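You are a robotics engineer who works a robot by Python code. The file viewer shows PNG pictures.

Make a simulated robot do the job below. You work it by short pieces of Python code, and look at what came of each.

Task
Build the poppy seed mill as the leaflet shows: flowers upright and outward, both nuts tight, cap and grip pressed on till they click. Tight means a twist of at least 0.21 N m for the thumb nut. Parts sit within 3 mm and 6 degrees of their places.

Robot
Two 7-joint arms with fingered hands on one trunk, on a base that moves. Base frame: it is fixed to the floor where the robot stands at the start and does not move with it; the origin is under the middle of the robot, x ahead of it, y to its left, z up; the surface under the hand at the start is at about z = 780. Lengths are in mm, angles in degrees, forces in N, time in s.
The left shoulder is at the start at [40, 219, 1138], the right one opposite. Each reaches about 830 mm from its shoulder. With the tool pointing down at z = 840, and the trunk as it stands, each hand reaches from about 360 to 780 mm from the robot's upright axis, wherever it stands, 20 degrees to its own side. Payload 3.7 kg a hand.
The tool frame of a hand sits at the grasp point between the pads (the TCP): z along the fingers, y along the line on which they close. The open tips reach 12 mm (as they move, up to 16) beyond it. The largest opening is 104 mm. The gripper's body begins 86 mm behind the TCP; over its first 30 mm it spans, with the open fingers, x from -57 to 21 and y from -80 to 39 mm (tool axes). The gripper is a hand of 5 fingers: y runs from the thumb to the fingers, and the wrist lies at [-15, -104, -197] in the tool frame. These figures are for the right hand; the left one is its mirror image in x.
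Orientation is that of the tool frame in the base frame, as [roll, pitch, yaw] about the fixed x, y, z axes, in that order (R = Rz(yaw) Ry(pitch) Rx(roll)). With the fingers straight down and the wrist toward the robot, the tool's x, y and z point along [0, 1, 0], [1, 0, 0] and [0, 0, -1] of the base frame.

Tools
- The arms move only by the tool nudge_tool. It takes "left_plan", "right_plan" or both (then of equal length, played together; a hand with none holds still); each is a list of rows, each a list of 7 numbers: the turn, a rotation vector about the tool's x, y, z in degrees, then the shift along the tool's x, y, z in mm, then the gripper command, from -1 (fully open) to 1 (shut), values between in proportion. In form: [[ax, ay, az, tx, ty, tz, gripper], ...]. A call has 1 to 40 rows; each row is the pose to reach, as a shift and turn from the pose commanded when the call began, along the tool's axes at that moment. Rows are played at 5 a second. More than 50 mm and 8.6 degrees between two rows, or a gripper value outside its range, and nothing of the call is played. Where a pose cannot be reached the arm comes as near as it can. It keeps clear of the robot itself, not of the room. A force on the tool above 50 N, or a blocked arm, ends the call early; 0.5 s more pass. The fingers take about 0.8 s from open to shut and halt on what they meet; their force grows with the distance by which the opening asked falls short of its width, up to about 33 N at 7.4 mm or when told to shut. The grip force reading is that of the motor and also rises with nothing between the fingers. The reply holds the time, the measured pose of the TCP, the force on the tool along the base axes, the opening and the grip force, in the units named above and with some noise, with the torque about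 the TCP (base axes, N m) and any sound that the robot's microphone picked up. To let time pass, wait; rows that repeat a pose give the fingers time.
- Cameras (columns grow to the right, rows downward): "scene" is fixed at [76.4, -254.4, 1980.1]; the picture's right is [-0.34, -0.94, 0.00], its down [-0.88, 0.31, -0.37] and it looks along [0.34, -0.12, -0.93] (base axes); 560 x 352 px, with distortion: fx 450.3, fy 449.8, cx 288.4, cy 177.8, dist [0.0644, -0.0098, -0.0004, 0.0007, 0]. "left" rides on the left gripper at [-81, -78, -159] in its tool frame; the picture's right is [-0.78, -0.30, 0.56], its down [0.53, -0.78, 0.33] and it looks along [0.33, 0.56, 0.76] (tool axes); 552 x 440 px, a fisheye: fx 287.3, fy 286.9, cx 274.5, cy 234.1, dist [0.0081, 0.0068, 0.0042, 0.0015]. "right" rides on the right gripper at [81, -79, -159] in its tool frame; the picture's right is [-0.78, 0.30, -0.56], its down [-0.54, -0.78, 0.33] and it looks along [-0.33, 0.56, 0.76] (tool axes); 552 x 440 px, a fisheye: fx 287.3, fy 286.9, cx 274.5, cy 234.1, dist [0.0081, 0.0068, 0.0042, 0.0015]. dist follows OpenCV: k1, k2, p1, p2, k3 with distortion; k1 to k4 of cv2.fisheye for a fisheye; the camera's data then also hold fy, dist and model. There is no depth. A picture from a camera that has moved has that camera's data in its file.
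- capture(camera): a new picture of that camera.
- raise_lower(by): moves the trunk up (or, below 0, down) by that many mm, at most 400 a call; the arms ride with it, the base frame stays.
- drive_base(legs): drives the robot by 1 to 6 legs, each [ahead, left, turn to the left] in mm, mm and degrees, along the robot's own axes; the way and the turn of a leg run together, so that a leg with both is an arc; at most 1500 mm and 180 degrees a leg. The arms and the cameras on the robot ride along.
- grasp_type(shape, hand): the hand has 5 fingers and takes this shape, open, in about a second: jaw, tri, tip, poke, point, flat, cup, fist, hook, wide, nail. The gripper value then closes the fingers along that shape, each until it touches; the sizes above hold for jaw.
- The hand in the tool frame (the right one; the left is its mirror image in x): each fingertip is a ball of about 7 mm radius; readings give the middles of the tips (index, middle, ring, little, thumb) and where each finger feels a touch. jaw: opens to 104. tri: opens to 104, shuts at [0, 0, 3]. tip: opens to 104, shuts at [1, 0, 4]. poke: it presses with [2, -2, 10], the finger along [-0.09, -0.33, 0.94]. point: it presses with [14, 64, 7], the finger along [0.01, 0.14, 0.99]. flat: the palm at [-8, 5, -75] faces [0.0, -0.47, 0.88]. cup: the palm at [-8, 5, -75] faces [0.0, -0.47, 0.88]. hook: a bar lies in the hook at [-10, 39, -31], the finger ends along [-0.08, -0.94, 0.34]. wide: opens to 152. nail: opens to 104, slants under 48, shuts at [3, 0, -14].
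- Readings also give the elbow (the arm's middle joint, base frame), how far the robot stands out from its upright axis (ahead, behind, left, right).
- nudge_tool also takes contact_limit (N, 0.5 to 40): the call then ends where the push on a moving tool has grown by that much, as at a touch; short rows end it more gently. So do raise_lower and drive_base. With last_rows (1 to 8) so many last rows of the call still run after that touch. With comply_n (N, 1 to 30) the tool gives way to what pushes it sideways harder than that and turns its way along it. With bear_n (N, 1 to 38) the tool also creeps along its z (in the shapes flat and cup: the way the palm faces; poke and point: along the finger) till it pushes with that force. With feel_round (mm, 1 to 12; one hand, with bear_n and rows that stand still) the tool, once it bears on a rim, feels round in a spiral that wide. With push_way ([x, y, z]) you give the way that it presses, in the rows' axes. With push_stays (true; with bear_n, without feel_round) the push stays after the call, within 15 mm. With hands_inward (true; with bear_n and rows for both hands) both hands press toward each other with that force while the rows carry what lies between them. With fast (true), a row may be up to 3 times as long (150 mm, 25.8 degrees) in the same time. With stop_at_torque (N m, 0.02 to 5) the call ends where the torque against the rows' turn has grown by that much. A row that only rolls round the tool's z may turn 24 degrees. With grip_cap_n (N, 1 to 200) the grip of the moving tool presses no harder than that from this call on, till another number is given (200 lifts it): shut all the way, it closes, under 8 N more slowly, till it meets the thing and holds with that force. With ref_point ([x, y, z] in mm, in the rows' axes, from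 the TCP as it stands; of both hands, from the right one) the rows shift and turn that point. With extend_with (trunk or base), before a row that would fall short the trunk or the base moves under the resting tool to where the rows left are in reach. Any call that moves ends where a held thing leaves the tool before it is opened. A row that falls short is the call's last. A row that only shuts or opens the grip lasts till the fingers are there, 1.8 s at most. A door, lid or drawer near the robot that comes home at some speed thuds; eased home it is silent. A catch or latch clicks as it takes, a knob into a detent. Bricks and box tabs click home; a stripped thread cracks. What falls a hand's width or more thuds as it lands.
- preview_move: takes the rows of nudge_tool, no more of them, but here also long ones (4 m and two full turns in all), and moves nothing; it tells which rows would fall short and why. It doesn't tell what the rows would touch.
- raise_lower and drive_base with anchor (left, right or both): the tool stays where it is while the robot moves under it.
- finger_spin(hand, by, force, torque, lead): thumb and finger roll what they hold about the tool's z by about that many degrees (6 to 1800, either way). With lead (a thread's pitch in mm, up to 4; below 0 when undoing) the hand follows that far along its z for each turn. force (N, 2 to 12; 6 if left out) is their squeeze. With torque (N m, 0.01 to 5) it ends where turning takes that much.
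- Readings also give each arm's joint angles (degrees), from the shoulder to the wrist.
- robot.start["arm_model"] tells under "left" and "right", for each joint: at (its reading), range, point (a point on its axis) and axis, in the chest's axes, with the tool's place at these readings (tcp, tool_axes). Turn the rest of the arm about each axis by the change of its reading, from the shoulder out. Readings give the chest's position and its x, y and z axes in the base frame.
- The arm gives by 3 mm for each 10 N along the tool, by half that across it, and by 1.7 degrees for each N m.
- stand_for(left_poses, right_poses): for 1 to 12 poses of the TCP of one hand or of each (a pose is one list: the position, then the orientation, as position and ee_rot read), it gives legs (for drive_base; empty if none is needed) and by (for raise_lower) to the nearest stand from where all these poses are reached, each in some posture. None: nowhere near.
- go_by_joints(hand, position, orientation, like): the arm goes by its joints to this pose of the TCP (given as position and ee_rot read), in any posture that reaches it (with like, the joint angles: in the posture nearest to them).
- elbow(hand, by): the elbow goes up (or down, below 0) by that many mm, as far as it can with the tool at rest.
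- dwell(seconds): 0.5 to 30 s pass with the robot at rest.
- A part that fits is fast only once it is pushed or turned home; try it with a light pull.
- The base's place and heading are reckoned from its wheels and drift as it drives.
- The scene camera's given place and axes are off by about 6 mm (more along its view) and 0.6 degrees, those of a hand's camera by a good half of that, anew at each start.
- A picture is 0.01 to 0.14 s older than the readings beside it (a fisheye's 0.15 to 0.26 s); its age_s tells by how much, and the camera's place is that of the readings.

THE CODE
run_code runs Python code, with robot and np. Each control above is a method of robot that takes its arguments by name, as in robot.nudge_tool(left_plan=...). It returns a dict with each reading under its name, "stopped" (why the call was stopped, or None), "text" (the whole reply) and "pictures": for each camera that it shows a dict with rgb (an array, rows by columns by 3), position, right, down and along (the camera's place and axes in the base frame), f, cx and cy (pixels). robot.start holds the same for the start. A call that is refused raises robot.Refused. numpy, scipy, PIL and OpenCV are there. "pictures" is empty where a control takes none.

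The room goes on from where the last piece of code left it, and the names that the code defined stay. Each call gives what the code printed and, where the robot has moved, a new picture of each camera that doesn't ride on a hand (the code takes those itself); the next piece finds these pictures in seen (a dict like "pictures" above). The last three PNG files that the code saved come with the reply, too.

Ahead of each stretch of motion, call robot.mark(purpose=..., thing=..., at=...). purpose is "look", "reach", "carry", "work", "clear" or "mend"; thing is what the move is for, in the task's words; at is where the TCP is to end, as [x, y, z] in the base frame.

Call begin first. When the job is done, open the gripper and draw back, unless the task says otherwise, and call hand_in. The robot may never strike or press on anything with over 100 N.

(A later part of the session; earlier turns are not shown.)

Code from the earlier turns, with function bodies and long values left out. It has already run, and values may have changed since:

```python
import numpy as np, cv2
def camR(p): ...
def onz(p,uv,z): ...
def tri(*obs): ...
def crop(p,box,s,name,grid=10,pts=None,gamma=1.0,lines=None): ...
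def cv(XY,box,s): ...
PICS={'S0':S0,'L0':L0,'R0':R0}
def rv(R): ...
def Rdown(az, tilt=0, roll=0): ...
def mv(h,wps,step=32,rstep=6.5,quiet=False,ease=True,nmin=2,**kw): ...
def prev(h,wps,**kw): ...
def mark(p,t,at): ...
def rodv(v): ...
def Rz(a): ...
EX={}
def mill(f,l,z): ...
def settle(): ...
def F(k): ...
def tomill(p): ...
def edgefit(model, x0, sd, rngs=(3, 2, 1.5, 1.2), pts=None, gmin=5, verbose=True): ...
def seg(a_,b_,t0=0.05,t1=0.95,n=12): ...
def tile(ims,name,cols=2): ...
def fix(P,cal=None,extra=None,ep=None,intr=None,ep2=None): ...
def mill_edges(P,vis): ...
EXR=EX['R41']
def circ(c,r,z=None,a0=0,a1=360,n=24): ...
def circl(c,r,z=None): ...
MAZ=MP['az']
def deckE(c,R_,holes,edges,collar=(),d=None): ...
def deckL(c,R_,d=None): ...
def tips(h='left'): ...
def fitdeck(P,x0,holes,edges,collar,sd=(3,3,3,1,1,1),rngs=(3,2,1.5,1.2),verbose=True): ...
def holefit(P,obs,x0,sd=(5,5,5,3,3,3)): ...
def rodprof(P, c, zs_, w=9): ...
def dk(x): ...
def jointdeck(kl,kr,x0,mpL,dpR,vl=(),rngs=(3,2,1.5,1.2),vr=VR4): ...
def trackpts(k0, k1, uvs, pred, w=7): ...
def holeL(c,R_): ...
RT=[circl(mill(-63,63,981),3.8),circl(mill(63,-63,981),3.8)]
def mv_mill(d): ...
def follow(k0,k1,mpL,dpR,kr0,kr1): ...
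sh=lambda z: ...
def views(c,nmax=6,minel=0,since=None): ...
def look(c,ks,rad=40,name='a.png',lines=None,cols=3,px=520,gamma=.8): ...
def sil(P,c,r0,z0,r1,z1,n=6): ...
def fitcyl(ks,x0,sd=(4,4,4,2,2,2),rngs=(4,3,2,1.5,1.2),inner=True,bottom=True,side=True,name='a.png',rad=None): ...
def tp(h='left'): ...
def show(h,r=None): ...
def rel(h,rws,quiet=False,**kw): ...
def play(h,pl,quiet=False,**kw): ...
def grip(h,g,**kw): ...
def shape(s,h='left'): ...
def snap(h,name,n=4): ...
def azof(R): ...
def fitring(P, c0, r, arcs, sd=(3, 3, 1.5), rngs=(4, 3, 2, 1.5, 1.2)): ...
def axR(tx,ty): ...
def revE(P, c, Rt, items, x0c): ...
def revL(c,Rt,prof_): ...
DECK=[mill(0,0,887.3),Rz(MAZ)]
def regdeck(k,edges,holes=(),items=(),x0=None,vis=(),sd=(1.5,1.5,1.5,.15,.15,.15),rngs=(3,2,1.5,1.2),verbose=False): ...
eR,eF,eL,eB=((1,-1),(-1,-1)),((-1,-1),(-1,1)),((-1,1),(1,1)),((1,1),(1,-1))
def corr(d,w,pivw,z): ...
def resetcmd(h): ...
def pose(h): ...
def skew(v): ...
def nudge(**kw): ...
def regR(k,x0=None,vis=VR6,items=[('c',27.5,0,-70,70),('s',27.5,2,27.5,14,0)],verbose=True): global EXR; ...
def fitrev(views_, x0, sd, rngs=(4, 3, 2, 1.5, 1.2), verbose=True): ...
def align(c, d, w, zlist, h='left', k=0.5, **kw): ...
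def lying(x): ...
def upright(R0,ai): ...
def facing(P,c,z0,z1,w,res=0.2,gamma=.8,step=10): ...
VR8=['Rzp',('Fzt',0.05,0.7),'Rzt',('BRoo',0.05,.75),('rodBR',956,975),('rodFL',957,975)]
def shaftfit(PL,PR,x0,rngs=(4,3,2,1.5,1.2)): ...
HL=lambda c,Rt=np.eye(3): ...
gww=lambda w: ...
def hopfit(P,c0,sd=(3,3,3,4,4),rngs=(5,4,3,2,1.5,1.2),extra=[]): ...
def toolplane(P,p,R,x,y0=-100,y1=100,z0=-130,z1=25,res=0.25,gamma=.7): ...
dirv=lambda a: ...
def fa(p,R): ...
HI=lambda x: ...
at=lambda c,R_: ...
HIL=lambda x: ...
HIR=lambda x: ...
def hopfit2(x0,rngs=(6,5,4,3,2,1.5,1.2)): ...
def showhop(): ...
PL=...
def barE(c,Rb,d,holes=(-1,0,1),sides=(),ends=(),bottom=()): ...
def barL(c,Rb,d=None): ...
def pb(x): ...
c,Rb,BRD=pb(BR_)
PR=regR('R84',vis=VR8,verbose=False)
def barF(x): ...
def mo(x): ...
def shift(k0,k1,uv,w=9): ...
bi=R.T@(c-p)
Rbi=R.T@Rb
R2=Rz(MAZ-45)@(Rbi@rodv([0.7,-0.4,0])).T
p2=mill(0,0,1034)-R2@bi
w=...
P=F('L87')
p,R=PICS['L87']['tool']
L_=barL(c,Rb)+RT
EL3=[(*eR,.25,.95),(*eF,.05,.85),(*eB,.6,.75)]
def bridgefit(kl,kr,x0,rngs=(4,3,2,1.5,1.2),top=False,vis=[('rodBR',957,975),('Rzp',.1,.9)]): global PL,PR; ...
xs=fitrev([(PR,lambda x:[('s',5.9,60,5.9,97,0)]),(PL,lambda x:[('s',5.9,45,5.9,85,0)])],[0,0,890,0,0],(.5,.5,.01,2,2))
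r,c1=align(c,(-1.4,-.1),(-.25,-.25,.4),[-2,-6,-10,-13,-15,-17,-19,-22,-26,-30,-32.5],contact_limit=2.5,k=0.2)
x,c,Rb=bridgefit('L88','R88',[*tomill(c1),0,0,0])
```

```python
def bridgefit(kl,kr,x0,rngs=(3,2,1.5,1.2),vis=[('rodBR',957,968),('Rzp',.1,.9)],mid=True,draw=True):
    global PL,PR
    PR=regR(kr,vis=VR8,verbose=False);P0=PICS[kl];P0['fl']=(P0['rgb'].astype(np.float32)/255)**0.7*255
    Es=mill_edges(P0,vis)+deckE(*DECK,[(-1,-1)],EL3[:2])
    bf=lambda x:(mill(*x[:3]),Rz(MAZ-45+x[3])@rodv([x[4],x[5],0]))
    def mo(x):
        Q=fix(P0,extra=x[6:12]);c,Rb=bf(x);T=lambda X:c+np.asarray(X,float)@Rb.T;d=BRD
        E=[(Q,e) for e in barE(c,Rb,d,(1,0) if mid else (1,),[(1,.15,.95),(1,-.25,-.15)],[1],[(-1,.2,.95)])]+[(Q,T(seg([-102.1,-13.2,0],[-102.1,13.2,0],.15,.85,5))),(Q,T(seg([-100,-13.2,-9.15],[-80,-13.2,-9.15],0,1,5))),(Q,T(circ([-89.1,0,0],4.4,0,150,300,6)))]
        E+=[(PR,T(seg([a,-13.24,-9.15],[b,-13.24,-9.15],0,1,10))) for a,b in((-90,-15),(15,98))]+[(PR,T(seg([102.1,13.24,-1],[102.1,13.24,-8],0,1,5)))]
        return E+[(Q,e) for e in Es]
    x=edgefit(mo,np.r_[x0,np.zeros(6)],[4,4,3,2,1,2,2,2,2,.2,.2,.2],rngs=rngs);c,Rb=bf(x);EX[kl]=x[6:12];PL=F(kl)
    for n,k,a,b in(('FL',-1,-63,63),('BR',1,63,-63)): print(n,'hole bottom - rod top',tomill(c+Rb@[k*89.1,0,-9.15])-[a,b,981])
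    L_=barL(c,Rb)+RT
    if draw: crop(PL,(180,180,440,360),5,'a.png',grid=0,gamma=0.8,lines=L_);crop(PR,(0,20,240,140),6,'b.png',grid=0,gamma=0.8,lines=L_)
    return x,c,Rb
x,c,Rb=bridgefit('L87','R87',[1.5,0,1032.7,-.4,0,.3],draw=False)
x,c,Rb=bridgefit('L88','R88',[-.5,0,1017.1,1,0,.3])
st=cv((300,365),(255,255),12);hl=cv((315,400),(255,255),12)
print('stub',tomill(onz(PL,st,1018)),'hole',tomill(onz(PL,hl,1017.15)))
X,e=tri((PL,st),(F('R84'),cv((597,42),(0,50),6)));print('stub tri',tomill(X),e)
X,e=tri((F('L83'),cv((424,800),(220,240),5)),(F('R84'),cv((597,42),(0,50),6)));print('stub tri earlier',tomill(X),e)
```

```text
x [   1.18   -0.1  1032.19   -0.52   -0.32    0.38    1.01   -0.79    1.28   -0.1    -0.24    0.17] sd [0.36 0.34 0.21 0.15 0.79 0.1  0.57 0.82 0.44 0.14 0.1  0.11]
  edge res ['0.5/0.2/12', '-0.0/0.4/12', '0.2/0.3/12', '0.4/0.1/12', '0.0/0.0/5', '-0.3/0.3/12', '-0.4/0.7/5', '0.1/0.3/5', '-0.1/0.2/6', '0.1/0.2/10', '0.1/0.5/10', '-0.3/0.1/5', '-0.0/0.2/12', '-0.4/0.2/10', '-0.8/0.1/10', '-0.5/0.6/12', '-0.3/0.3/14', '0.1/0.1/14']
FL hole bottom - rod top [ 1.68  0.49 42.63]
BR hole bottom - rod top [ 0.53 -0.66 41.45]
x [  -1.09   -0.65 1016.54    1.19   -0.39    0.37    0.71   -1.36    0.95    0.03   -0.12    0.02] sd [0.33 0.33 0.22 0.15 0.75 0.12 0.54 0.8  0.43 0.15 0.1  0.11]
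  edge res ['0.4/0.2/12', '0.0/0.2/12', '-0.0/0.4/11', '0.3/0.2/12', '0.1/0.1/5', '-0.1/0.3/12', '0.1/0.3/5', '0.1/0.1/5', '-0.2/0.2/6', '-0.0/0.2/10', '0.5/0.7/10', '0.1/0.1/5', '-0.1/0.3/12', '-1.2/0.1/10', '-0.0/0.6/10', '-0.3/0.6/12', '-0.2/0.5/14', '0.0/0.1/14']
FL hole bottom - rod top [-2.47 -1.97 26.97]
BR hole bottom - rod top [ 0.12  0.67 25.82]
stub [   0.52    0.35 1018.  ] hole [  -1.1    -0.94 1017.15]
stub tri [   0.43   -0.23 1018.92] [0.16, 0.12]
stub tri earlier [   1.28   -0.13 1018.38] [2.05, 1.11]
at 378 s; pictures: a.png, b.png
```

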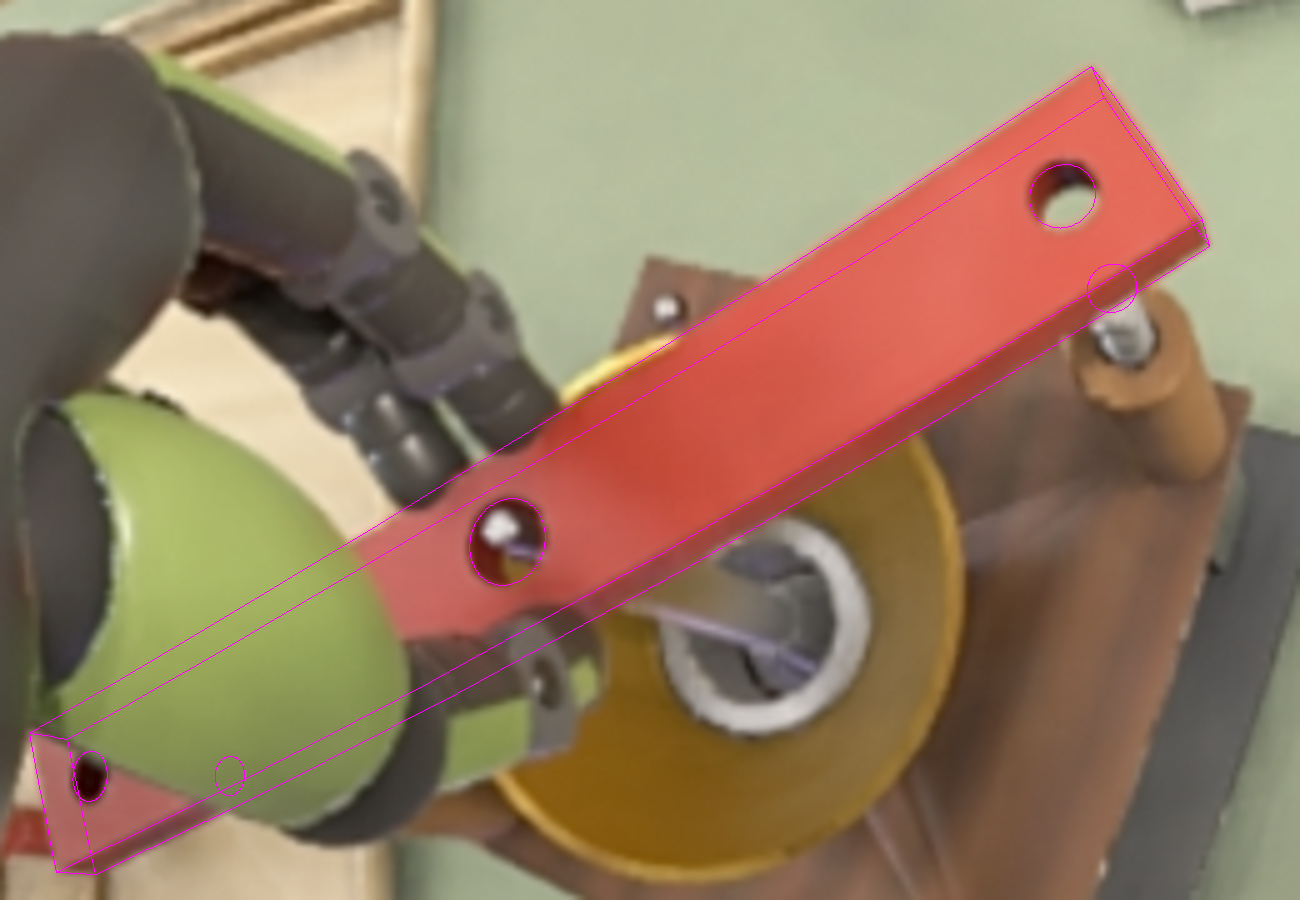

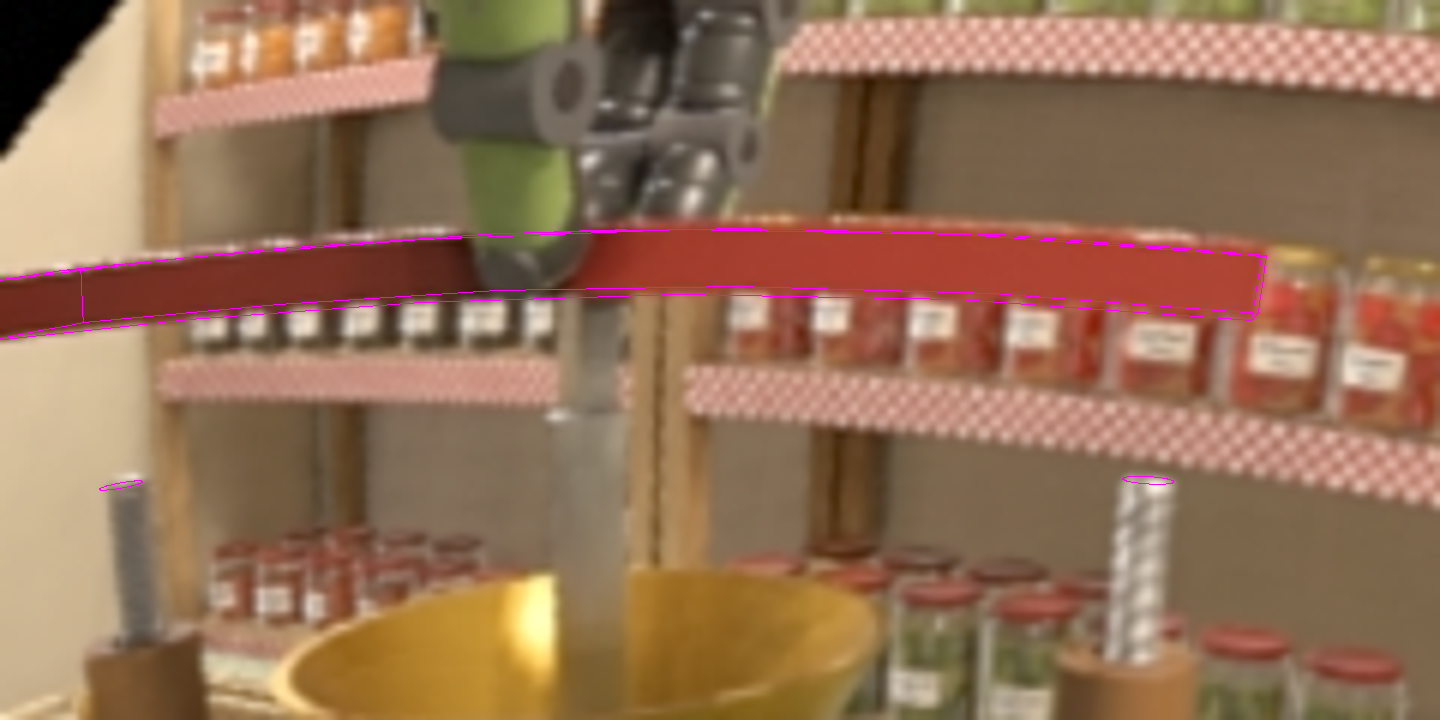

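```python
r,c1=align(c,(1.45,.6),(-.26,-.26,-1.2),[1.5,1,-.5,-2,-4,-8,-12,-15,-17,-19,-21,-23.3],contact_limit=2.5,k=0.2);tips()
settle();snap('left','L89',6);snap('right','R89',6)
x,c,Rb=bridgefit('L89','R89',[*tomill(c1),0,0,0],mid=False,vis=[('Rzp',.1,.9)])
crop(F('L89'),(255,255,315,315),12,'c.png',grid=0,gamma=0.7)
```

```text
t 380.4 stop  | left [ 408.8 -476.9  998.1] mill [-0.  -1.3] F [0.9, 0.0, -1.3] T [-0.02, 0.0, -0.02] w 19.4 gf 14.2
    left_touch : [[-8.1, 12.1, 4.4], [7.7, 12.1, 2.7], None, None, [0.5, -13.7, 3.1]]
pivot now [  1.28  -1.2  993.85] turned [-0.31 -0.3  -1.39]
[[-7.9, 14.9, 3.9], [7.8, 16.7, 3.2], [25.0, -4.7, -65.0], [37.7, -5.1, -70.5], [0.4, -19.0, 2.9]] [[-8.1, 12.1, 4.4], [7.7, 12.1, 2.7], None, None, [0.5, -13.7, 3.1]]
x [  1.35   0.91 992.92   0.64  -0.33   0.69  -0.09   0.59   1.53   0.06  -0.04  -0.1 ] sd [0.33 0.31 0.23 0.17 0.91 0.11 0.64 0.8  0.47 0.16 0.1  0.13]
  edge res ['-0.0/0.8/4', '0.0/1.0/2', '0.1/0.8/8', '0.3/0.4/5', '-0.1/0.7/11', '-0.3/0.8/5', '0.2/0.3/5', '-0.2/0.2/6', '-0.0/0.1/10', '0.0/0.1/10', '0.5/0.2/5', '0.0/0.2/12', '-0.2/0.7/11', '0.1/0.4/14', '-0.1/0.1/14']
FL hole bottom - rod top [0.54 0.24 3.85]
BR hole bottom - rod top [1.94 1.66 1.7 ]
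at 381 s; pictures: scene, a.png, b.png, c.png
```

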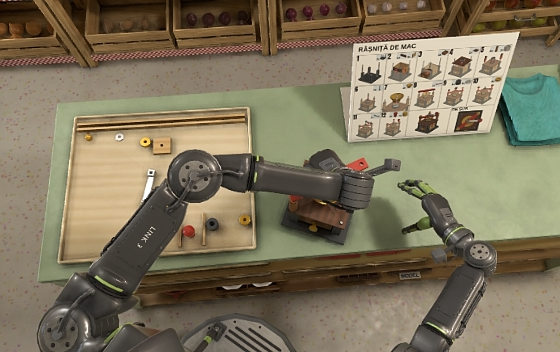

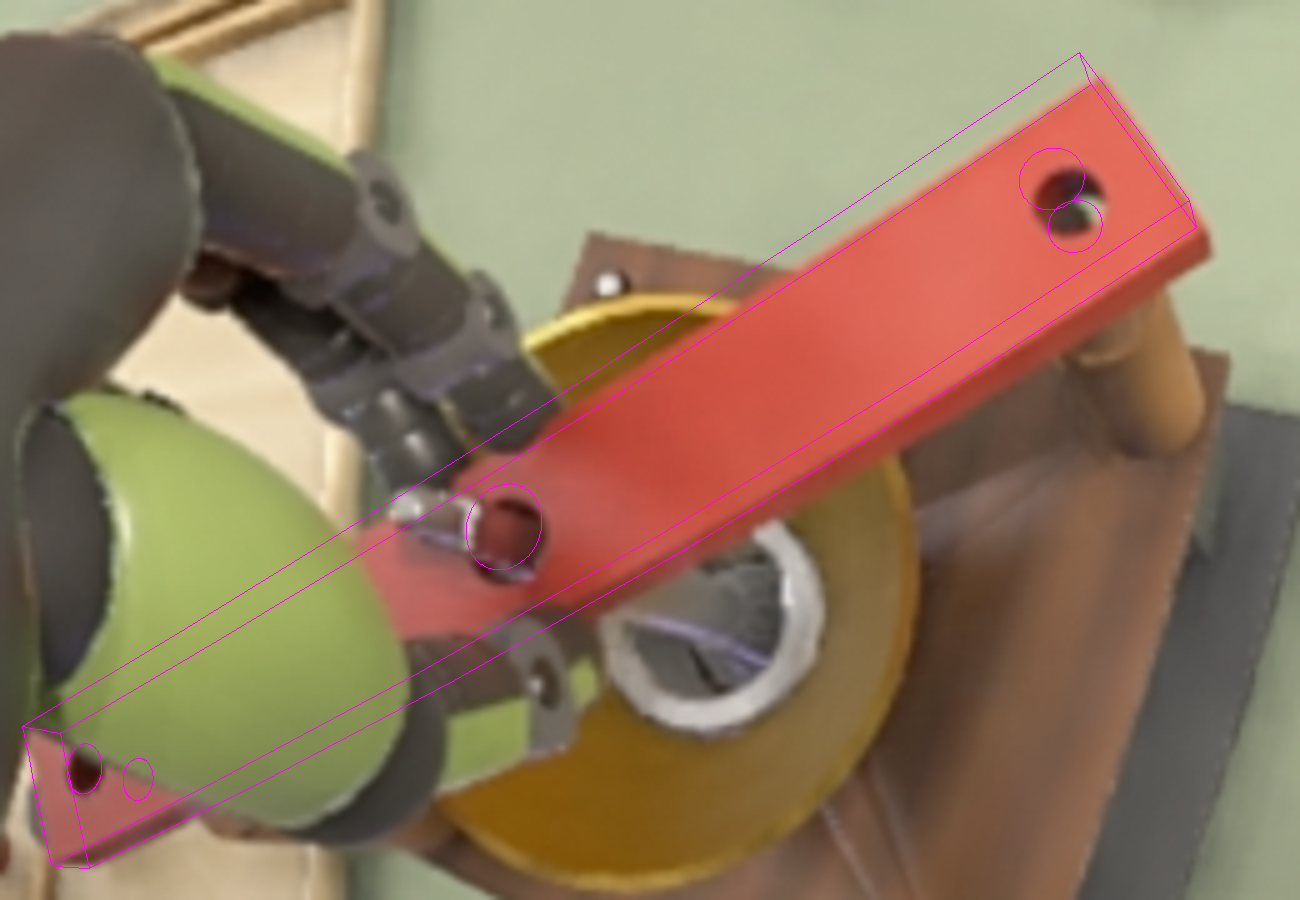

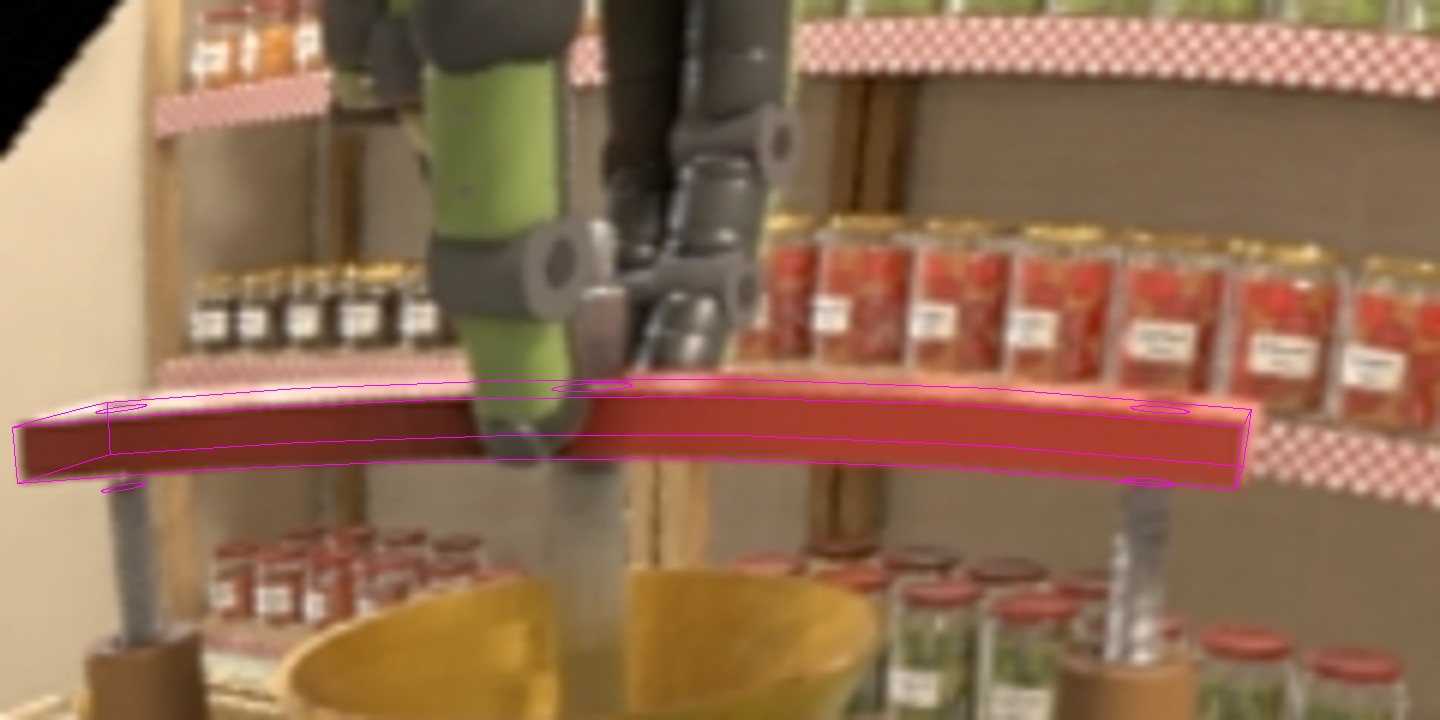

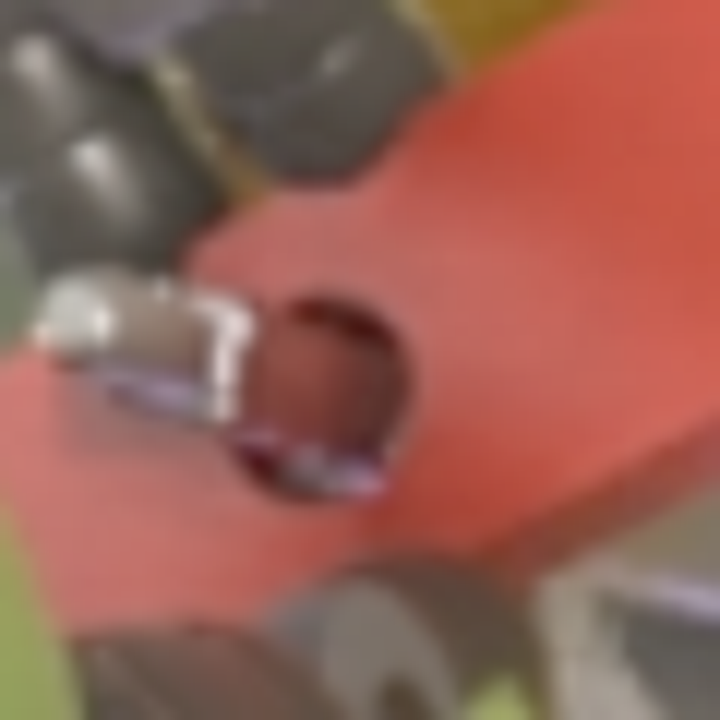

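```python
x8,c8,Rb8=bridgefit('L87','R87',[1.2,-0.1,1032.2,-.5,0,.3],draw=False)
def incam(k0,c,Rb,k1):
    A=F(k0);B=fix(PICS[k1]);D=camR(B).T@camR(A);return B['position']+D@(c-A['position']),D@Rb
def bx(c,Rb):
    M_=Rz(MAZ-45).T@Rb;w=rv(M_);return [*tomill(c),w[2],w[0],w[1]]
x0=bx(*incam('L87',c8,Rb8,'L89'));print(x0)
x,c,Rb=bridgefit('L89','R89',x0,mid=False,vis=[('Rzp',.1,.9)],rngs=(3,3,2,1.5,1.2))
hb=[c+circl([89.1,0,z],4.6)@Rb.T for z in(0,-9.15)]
a=crop(PL,(378,205,410,237),22,None,grid=0,gamma=0.7);b=crop(PL,(378,205,410,237),22,None,grid=0,gamma=0.7,lines=hb+RT);tile([a,b],'c.png',2)
```

```text
x [   1.18   -0.09 1032.16   -0.52   -0.31    0.38    1.03   -0.78    1.31   -0.1    -0.24    0.17] sd [0.36 0.34 0.21 0.15 0.79 0.1  0.57 0.82 0.44 0.14 0.1  0.11]
  edge res ['0.5/0.2/12', '-0.0/0.4/12', '0.2/0.3/12', '0.4/0.1/12', '0.0/0.0/5', '-0.3/0.4/12', '-0.4/0.6/5', '0.1/0.3/5', '-0.1/0.2/6', '0.1/0.2/10', '0.1/0.5/10', '-0.4/0.1/5', '-0.0/0.2/12', '-0.4/0.1/10', '-0.8/0.1/10', '-0.5/0.6/12', '-0.3/0.3/14', '0.1/0.1/14']
FL hole bottom - rod top [ 1.67  0.49 42.61]
BR hole bottom - rod top [ 0.53 -0.65 41.42]
[np.float64(-0.6747228281386148), np.float64(-1.408980468575099), np.float64(994.6165091341302), np.float64(-1.361865925978595), np.float64(-0.42550880952087633), np.float64(-0.7472258278742763)]
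x [ -0.46  -0.76 993.29  -0.8   -0.55   0.52  -0.2    0.72   1.6    0.07  -0.03  -0.14] sd [0.33 0.29 0.22 0.16 0.82 0.1  0.61 0.77 0.48 0.15 0.1  0.12]
  edge res ['0.4/0.3/12', '-0.1/0.4/12', '0.1/0.5/12', '-0.0/0.0/5', '-0.0/0.3/12', '-0.6/0.8/5', '0.1/0.2/5', '-0.4/0.2/6', '-0.0/0.1/10', '0.0/0.2/10', '0.5/0.2/5', '0.0/0.2/12', '-0.4/0.7/11', '0.1/0.4/14', '-0.1/0.1/14']
FL hole bottom - rod top [0.31 0.12 3.95]
BR hole bottom - rod top [-1.47 -1.64  2.34]
at 381 s; pictures: a.png, b.png, c.png
```

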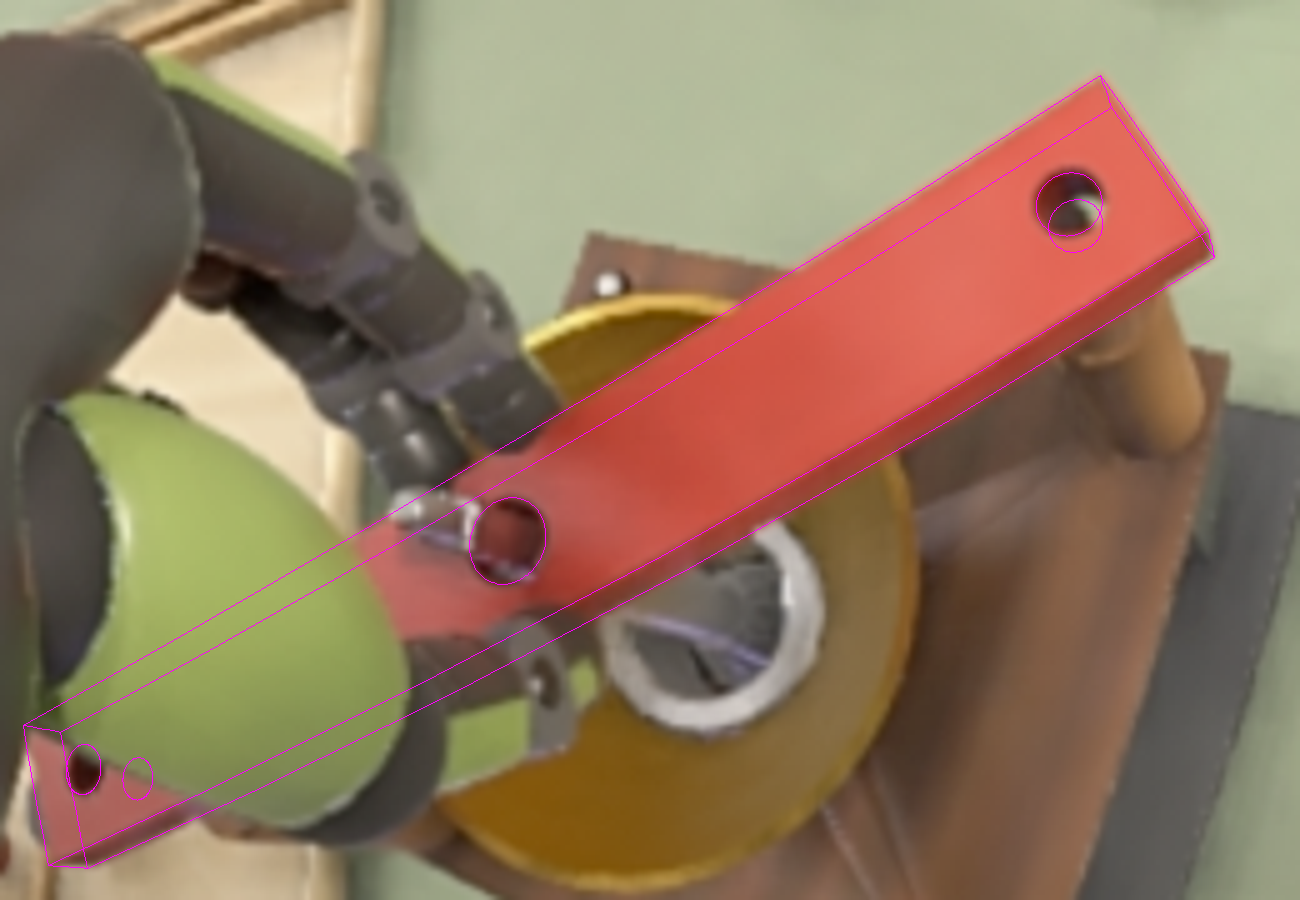

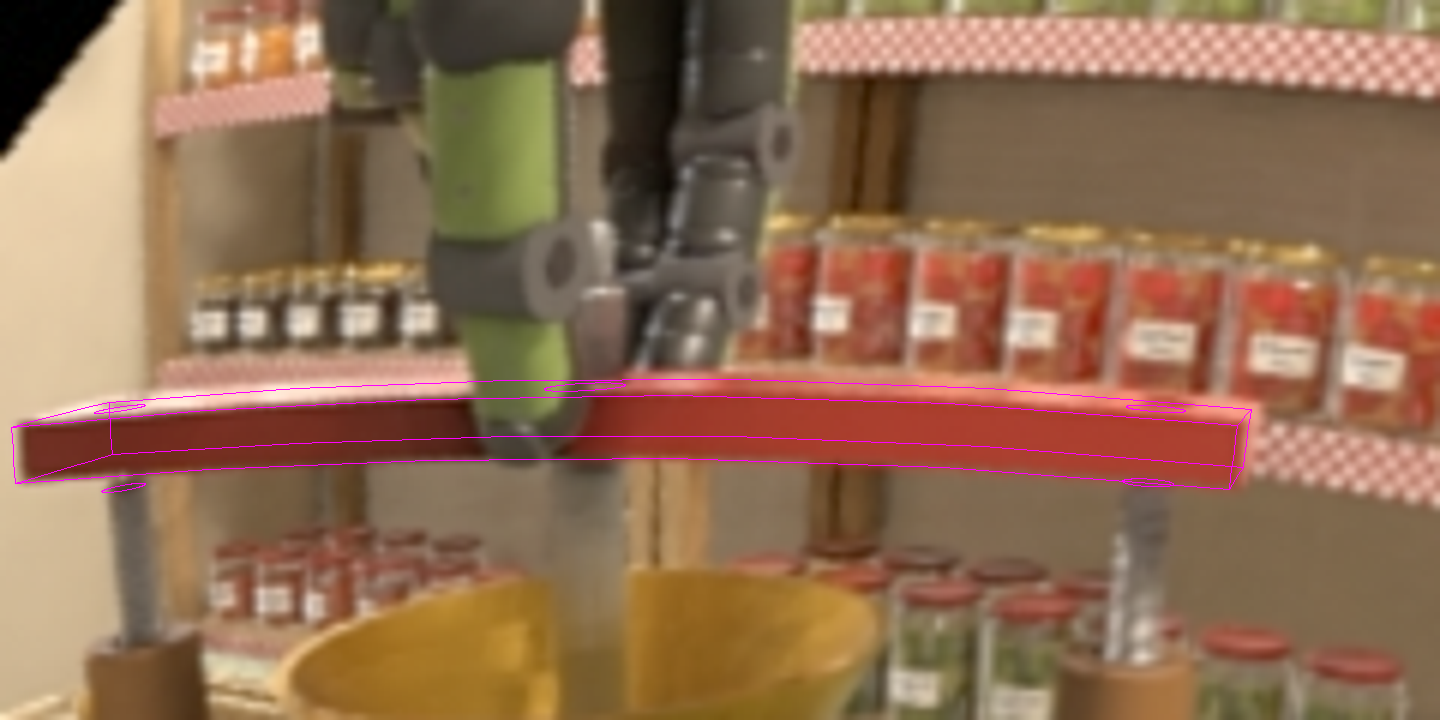

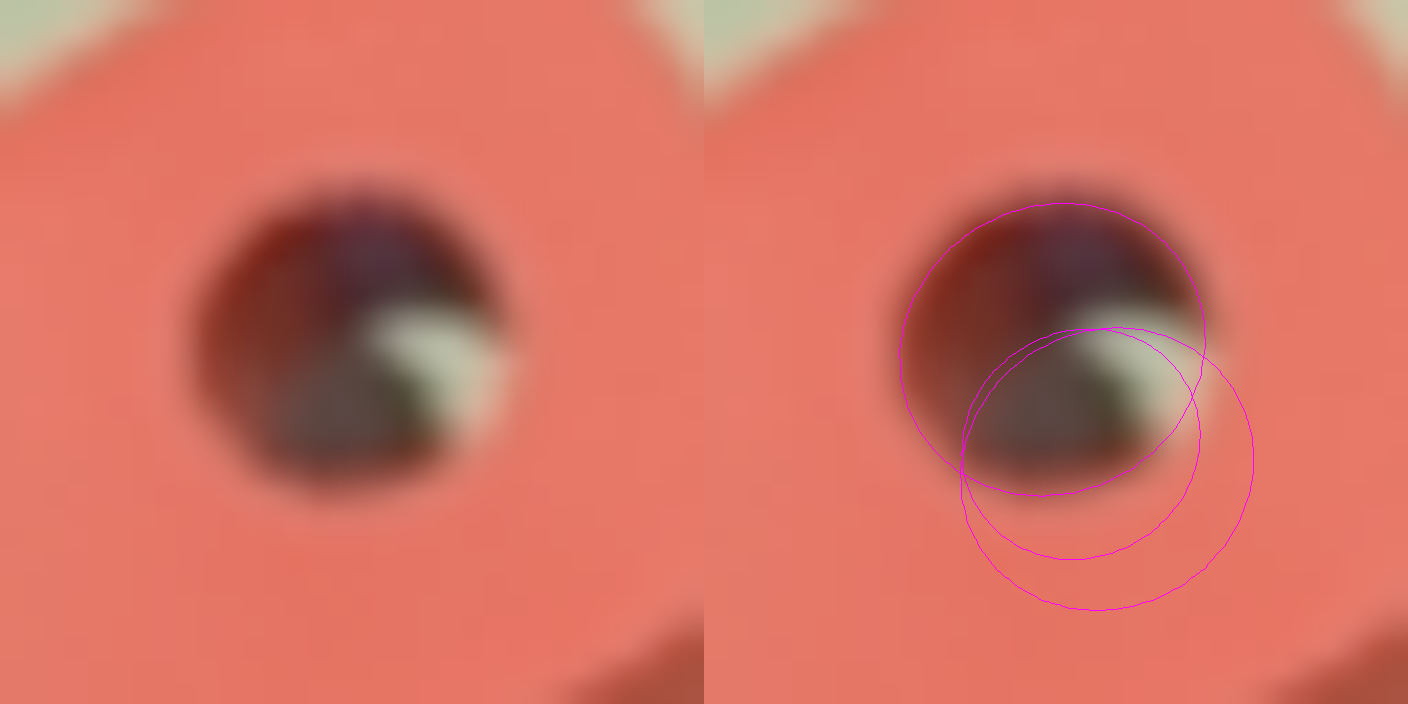

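```python
r,c1=align(c,(-.3,1.6),(-.35,-.35,.95),[0,-.7],k=0.2);tips()
settle();snap('left','L90',6);snap('right','R90',6)
x0=bx(*incam('L89',c,Rb,'L90'))
x,c,Rb=bridgefit('L90','R90',x0,mid=False,vis=[('Rzp',.1,.9)],rngs=(3,3,2,1.5,1.2))
hb=[c+circl([89.1,0,z],4.6)@Rb.T for z in(0,-9.15)]
a=crop(PL,(378,205,410,237),22,None,grid=0,gamma=0.7);b=crop(PL,(378,205,410,237),22,None,grid=0,gamma=0.7,lines=hb+RT);tile([a,b],'c.png',2)
```

```text
t 381.4 stop  | left [ 410.5 -474.9  996.7] mill [0.  1.3] F [0.6, 0.2, -1.7] T [-0.01, 0.0, 0.02] w 19.4 gf 13.8
    left_touch : [[-9.1, 12.4, 4.1], [7.5, 12.1, 2.5], None, None, [0.1, -14.3, 3.1]]
pivot now [ -0.31   1.69 991.84] turned [-0.24 -0.54  1.05]
[[-7.9, 14.9, 3.9], [7.8, 15.6, 3.2], [25.0, -4.7, -65.0], [37.7, -5.1, -70.5], [0.4, -19.0, 2.9]] [[-9.1, 12.4, 4.1], [7.5, 12.1, 2.5], None, None, [0.1, -14.3, 3.1]]
x [ -0.01   1.48 992.79   0.31  -0.54  -0.19  -0.68   0.     0.98   0.02  -0.01  -0.14] sd [0.31 0.29 0.21 0.16 0.8  0.11 0.61 0.77 0.45 0.15 0.1  0.12]
  edge res ['0.3/0.2/12', '-0.1/0.4/12', '0.1/0.6/12', '0.0/0.1/5', '0.1/0.4/12', '-0.3/0.5/5', '-0.0/0.1/5', '-0.2/0.1/6', '-0.0/0.2/10', '0.1/0.3/10', '0.4/0.1/4', '-0.0/0.2/12', '-0.4/0.6/12', '-0.0/0.3/14', '-0.1/0.1/14']
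FL hole bottom - rod top [-0.39  1.06  2.34]
BR hole bottom - rod top [0.3  1.74 2.94]
at 382 s; pictures: scene, a.png, b.png, c.png
```

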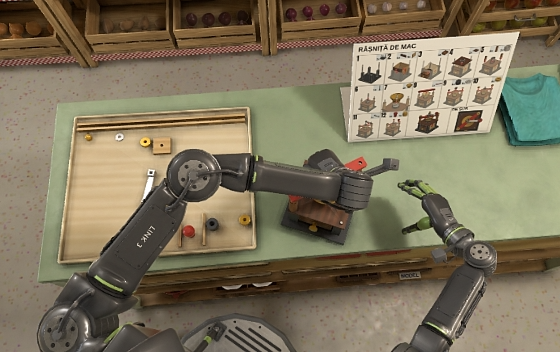

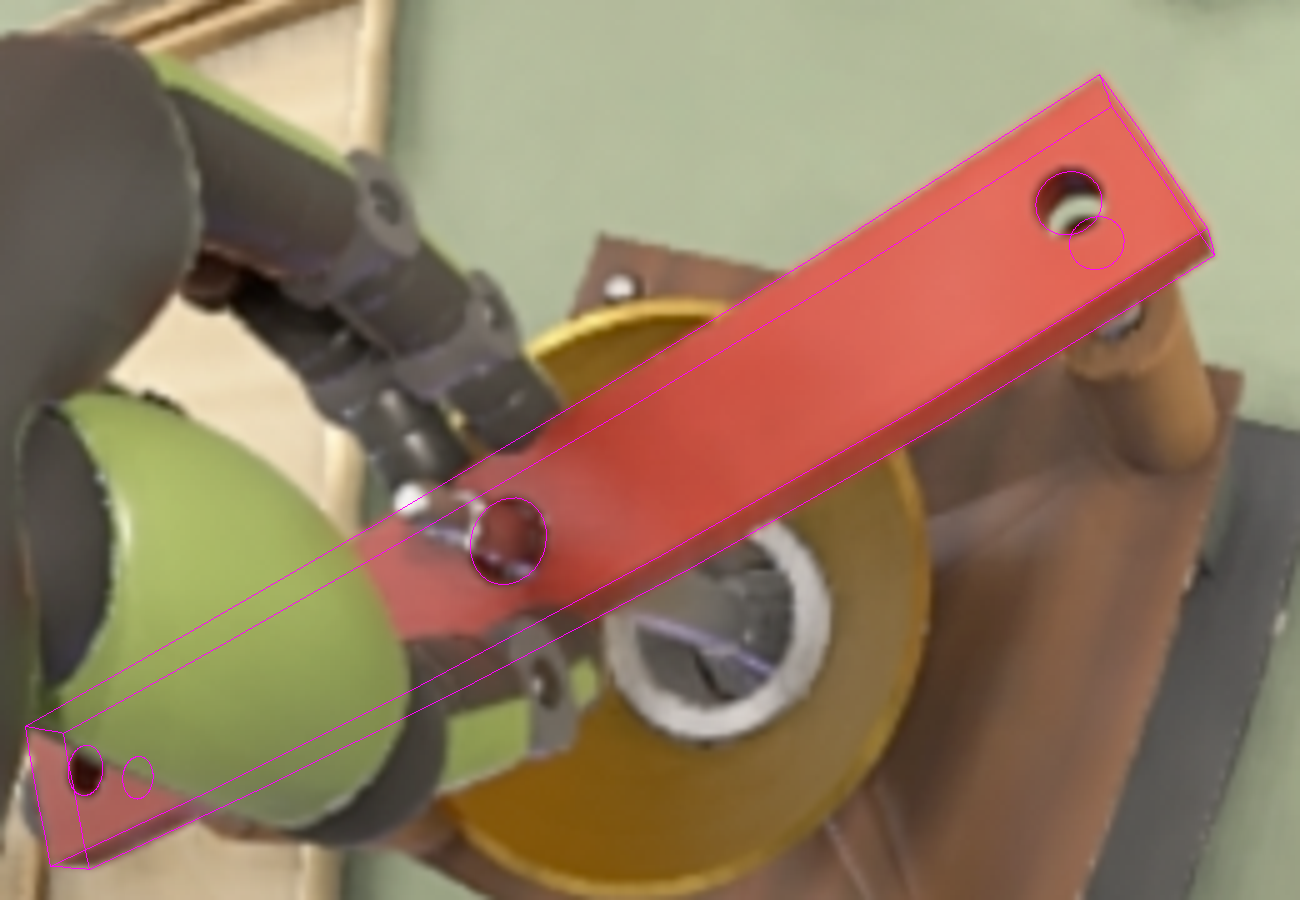

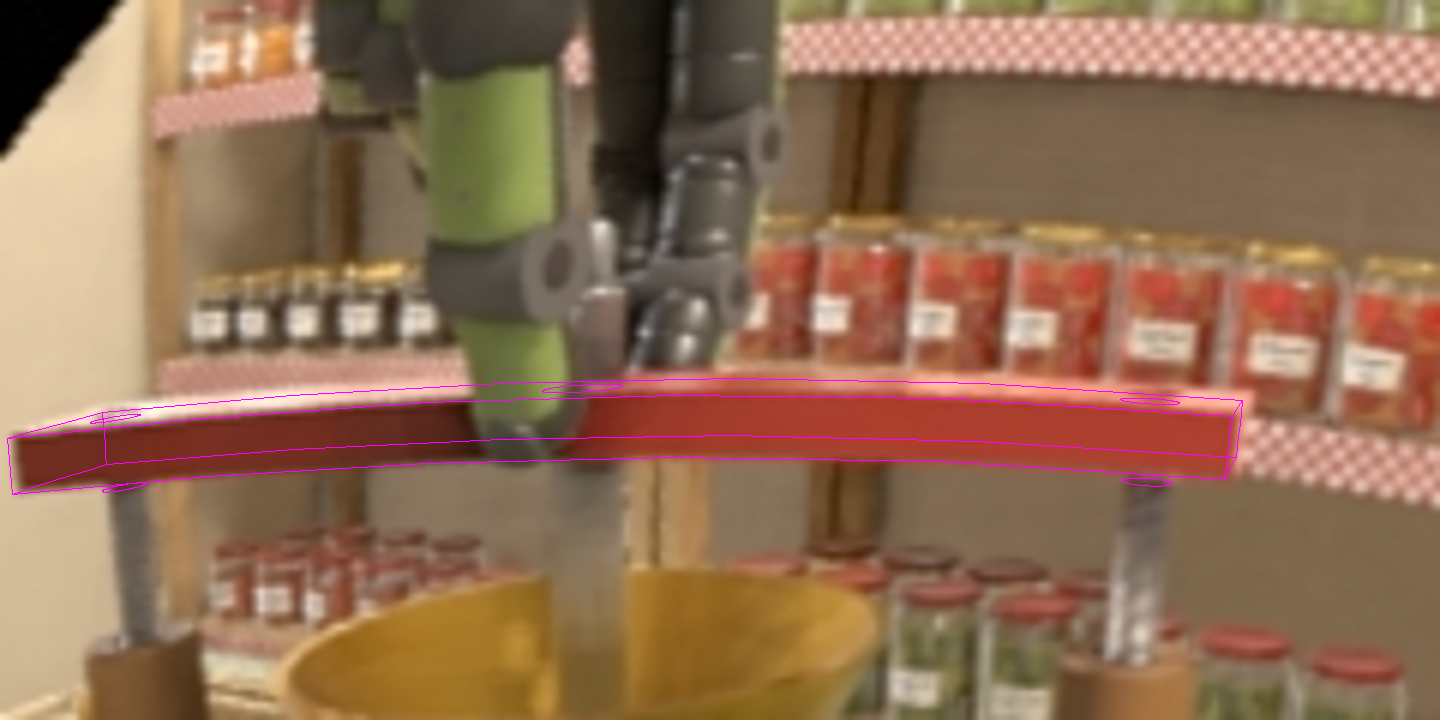

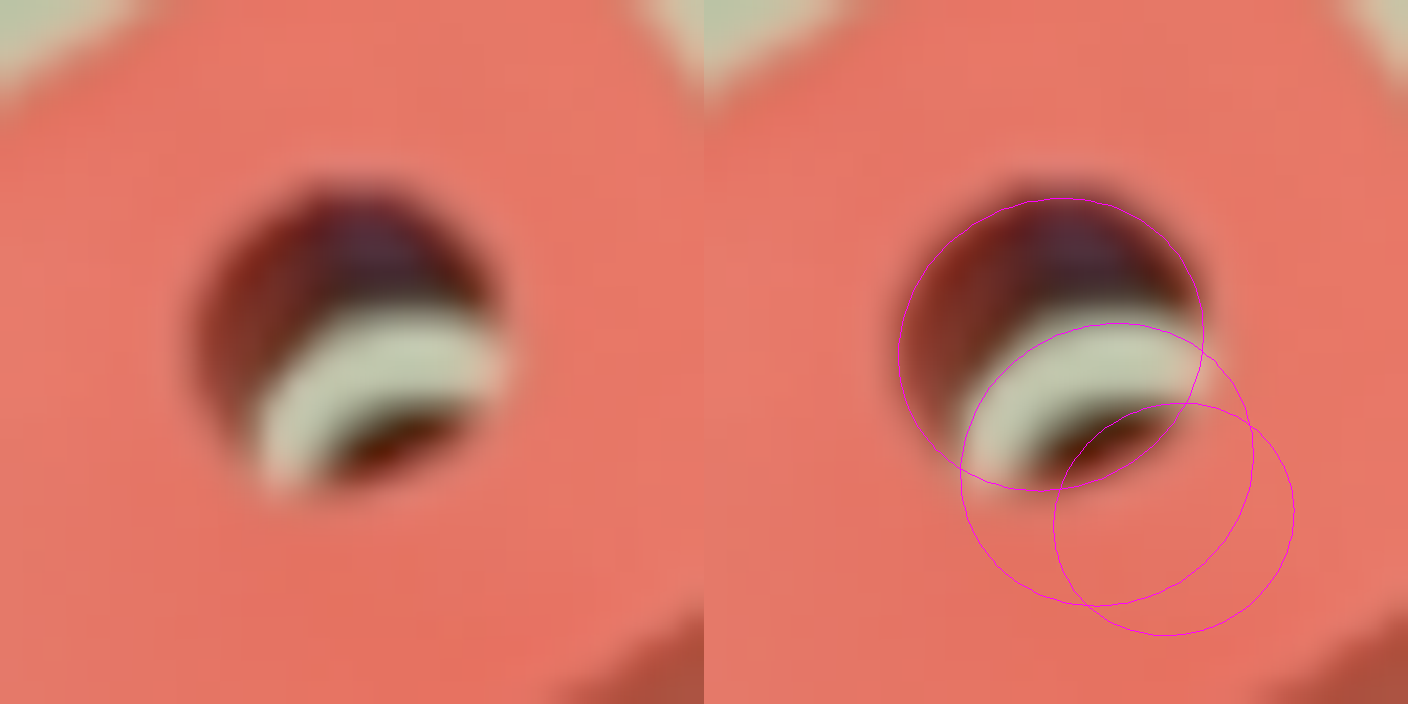

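```python
r,c1=align(c,(-.6,-.45),(.1,.1,-.22),[-.5,-1.8,-3.2,-4.6,-6,-8.5,-12,-16,-20,-24,-27,-29,-31,-32.5],contact_limit=2.5,k=0.0);tips()
settle();show('left');snap('left','L91',6);snap('right','R91',6)
crop(F('L91'),(180,180,440,360),5,'a.png',grid=0,gamma=0.8);crop(F('R91'),(0,40,240,160),6,'b.png',grid=0,gamma=0.8)
```

```text
t 384.2 stop stopped in row 9 (left hand): the force on the tool changed by as much | left [ 409.4 -475.4  984.1] mill [-0.5  0.3] F [0.0, -2.2, -1.0] T [0.03, 0.01, 0.02] w 18.6 gf 13.9
    left_touch : [[-8.8, 11.1, 4.7], [7.7, 12.2, 3.8], None, None, [-1.3, -13.9, 2.9]]
pivot now [ -0.62   0.69 979.97] turned [ 0.09  0.05 -0.05]
[[-9.1, 16.4, 4.5], [7.8, 16.6, 3.7], [25.0, -4.7, -65.0], [37.7, -5.1, -70.5], [-1.2, -18.7, 3.3]] [[-8.8, 11.1, 4.7], [7.7, 12.2, 3.8], None, None, [-1.3, -13.9, 2.9]]
t 384.7 stop  | left [ 409.5 -475.4  984.2] mill [-0.5  0.3] F [0.53, -1.32, -0.5] T [0.04, 0.0, -0.02] w 18.5 gf 13.8
    left_touch : [[-8.8, 11.8, 4.7], [7.9, 12.1, 3.3], None, None, [-1.1, -13.3, 2.6]]
at 385 s; pictures: scene, a.png, b.png
```

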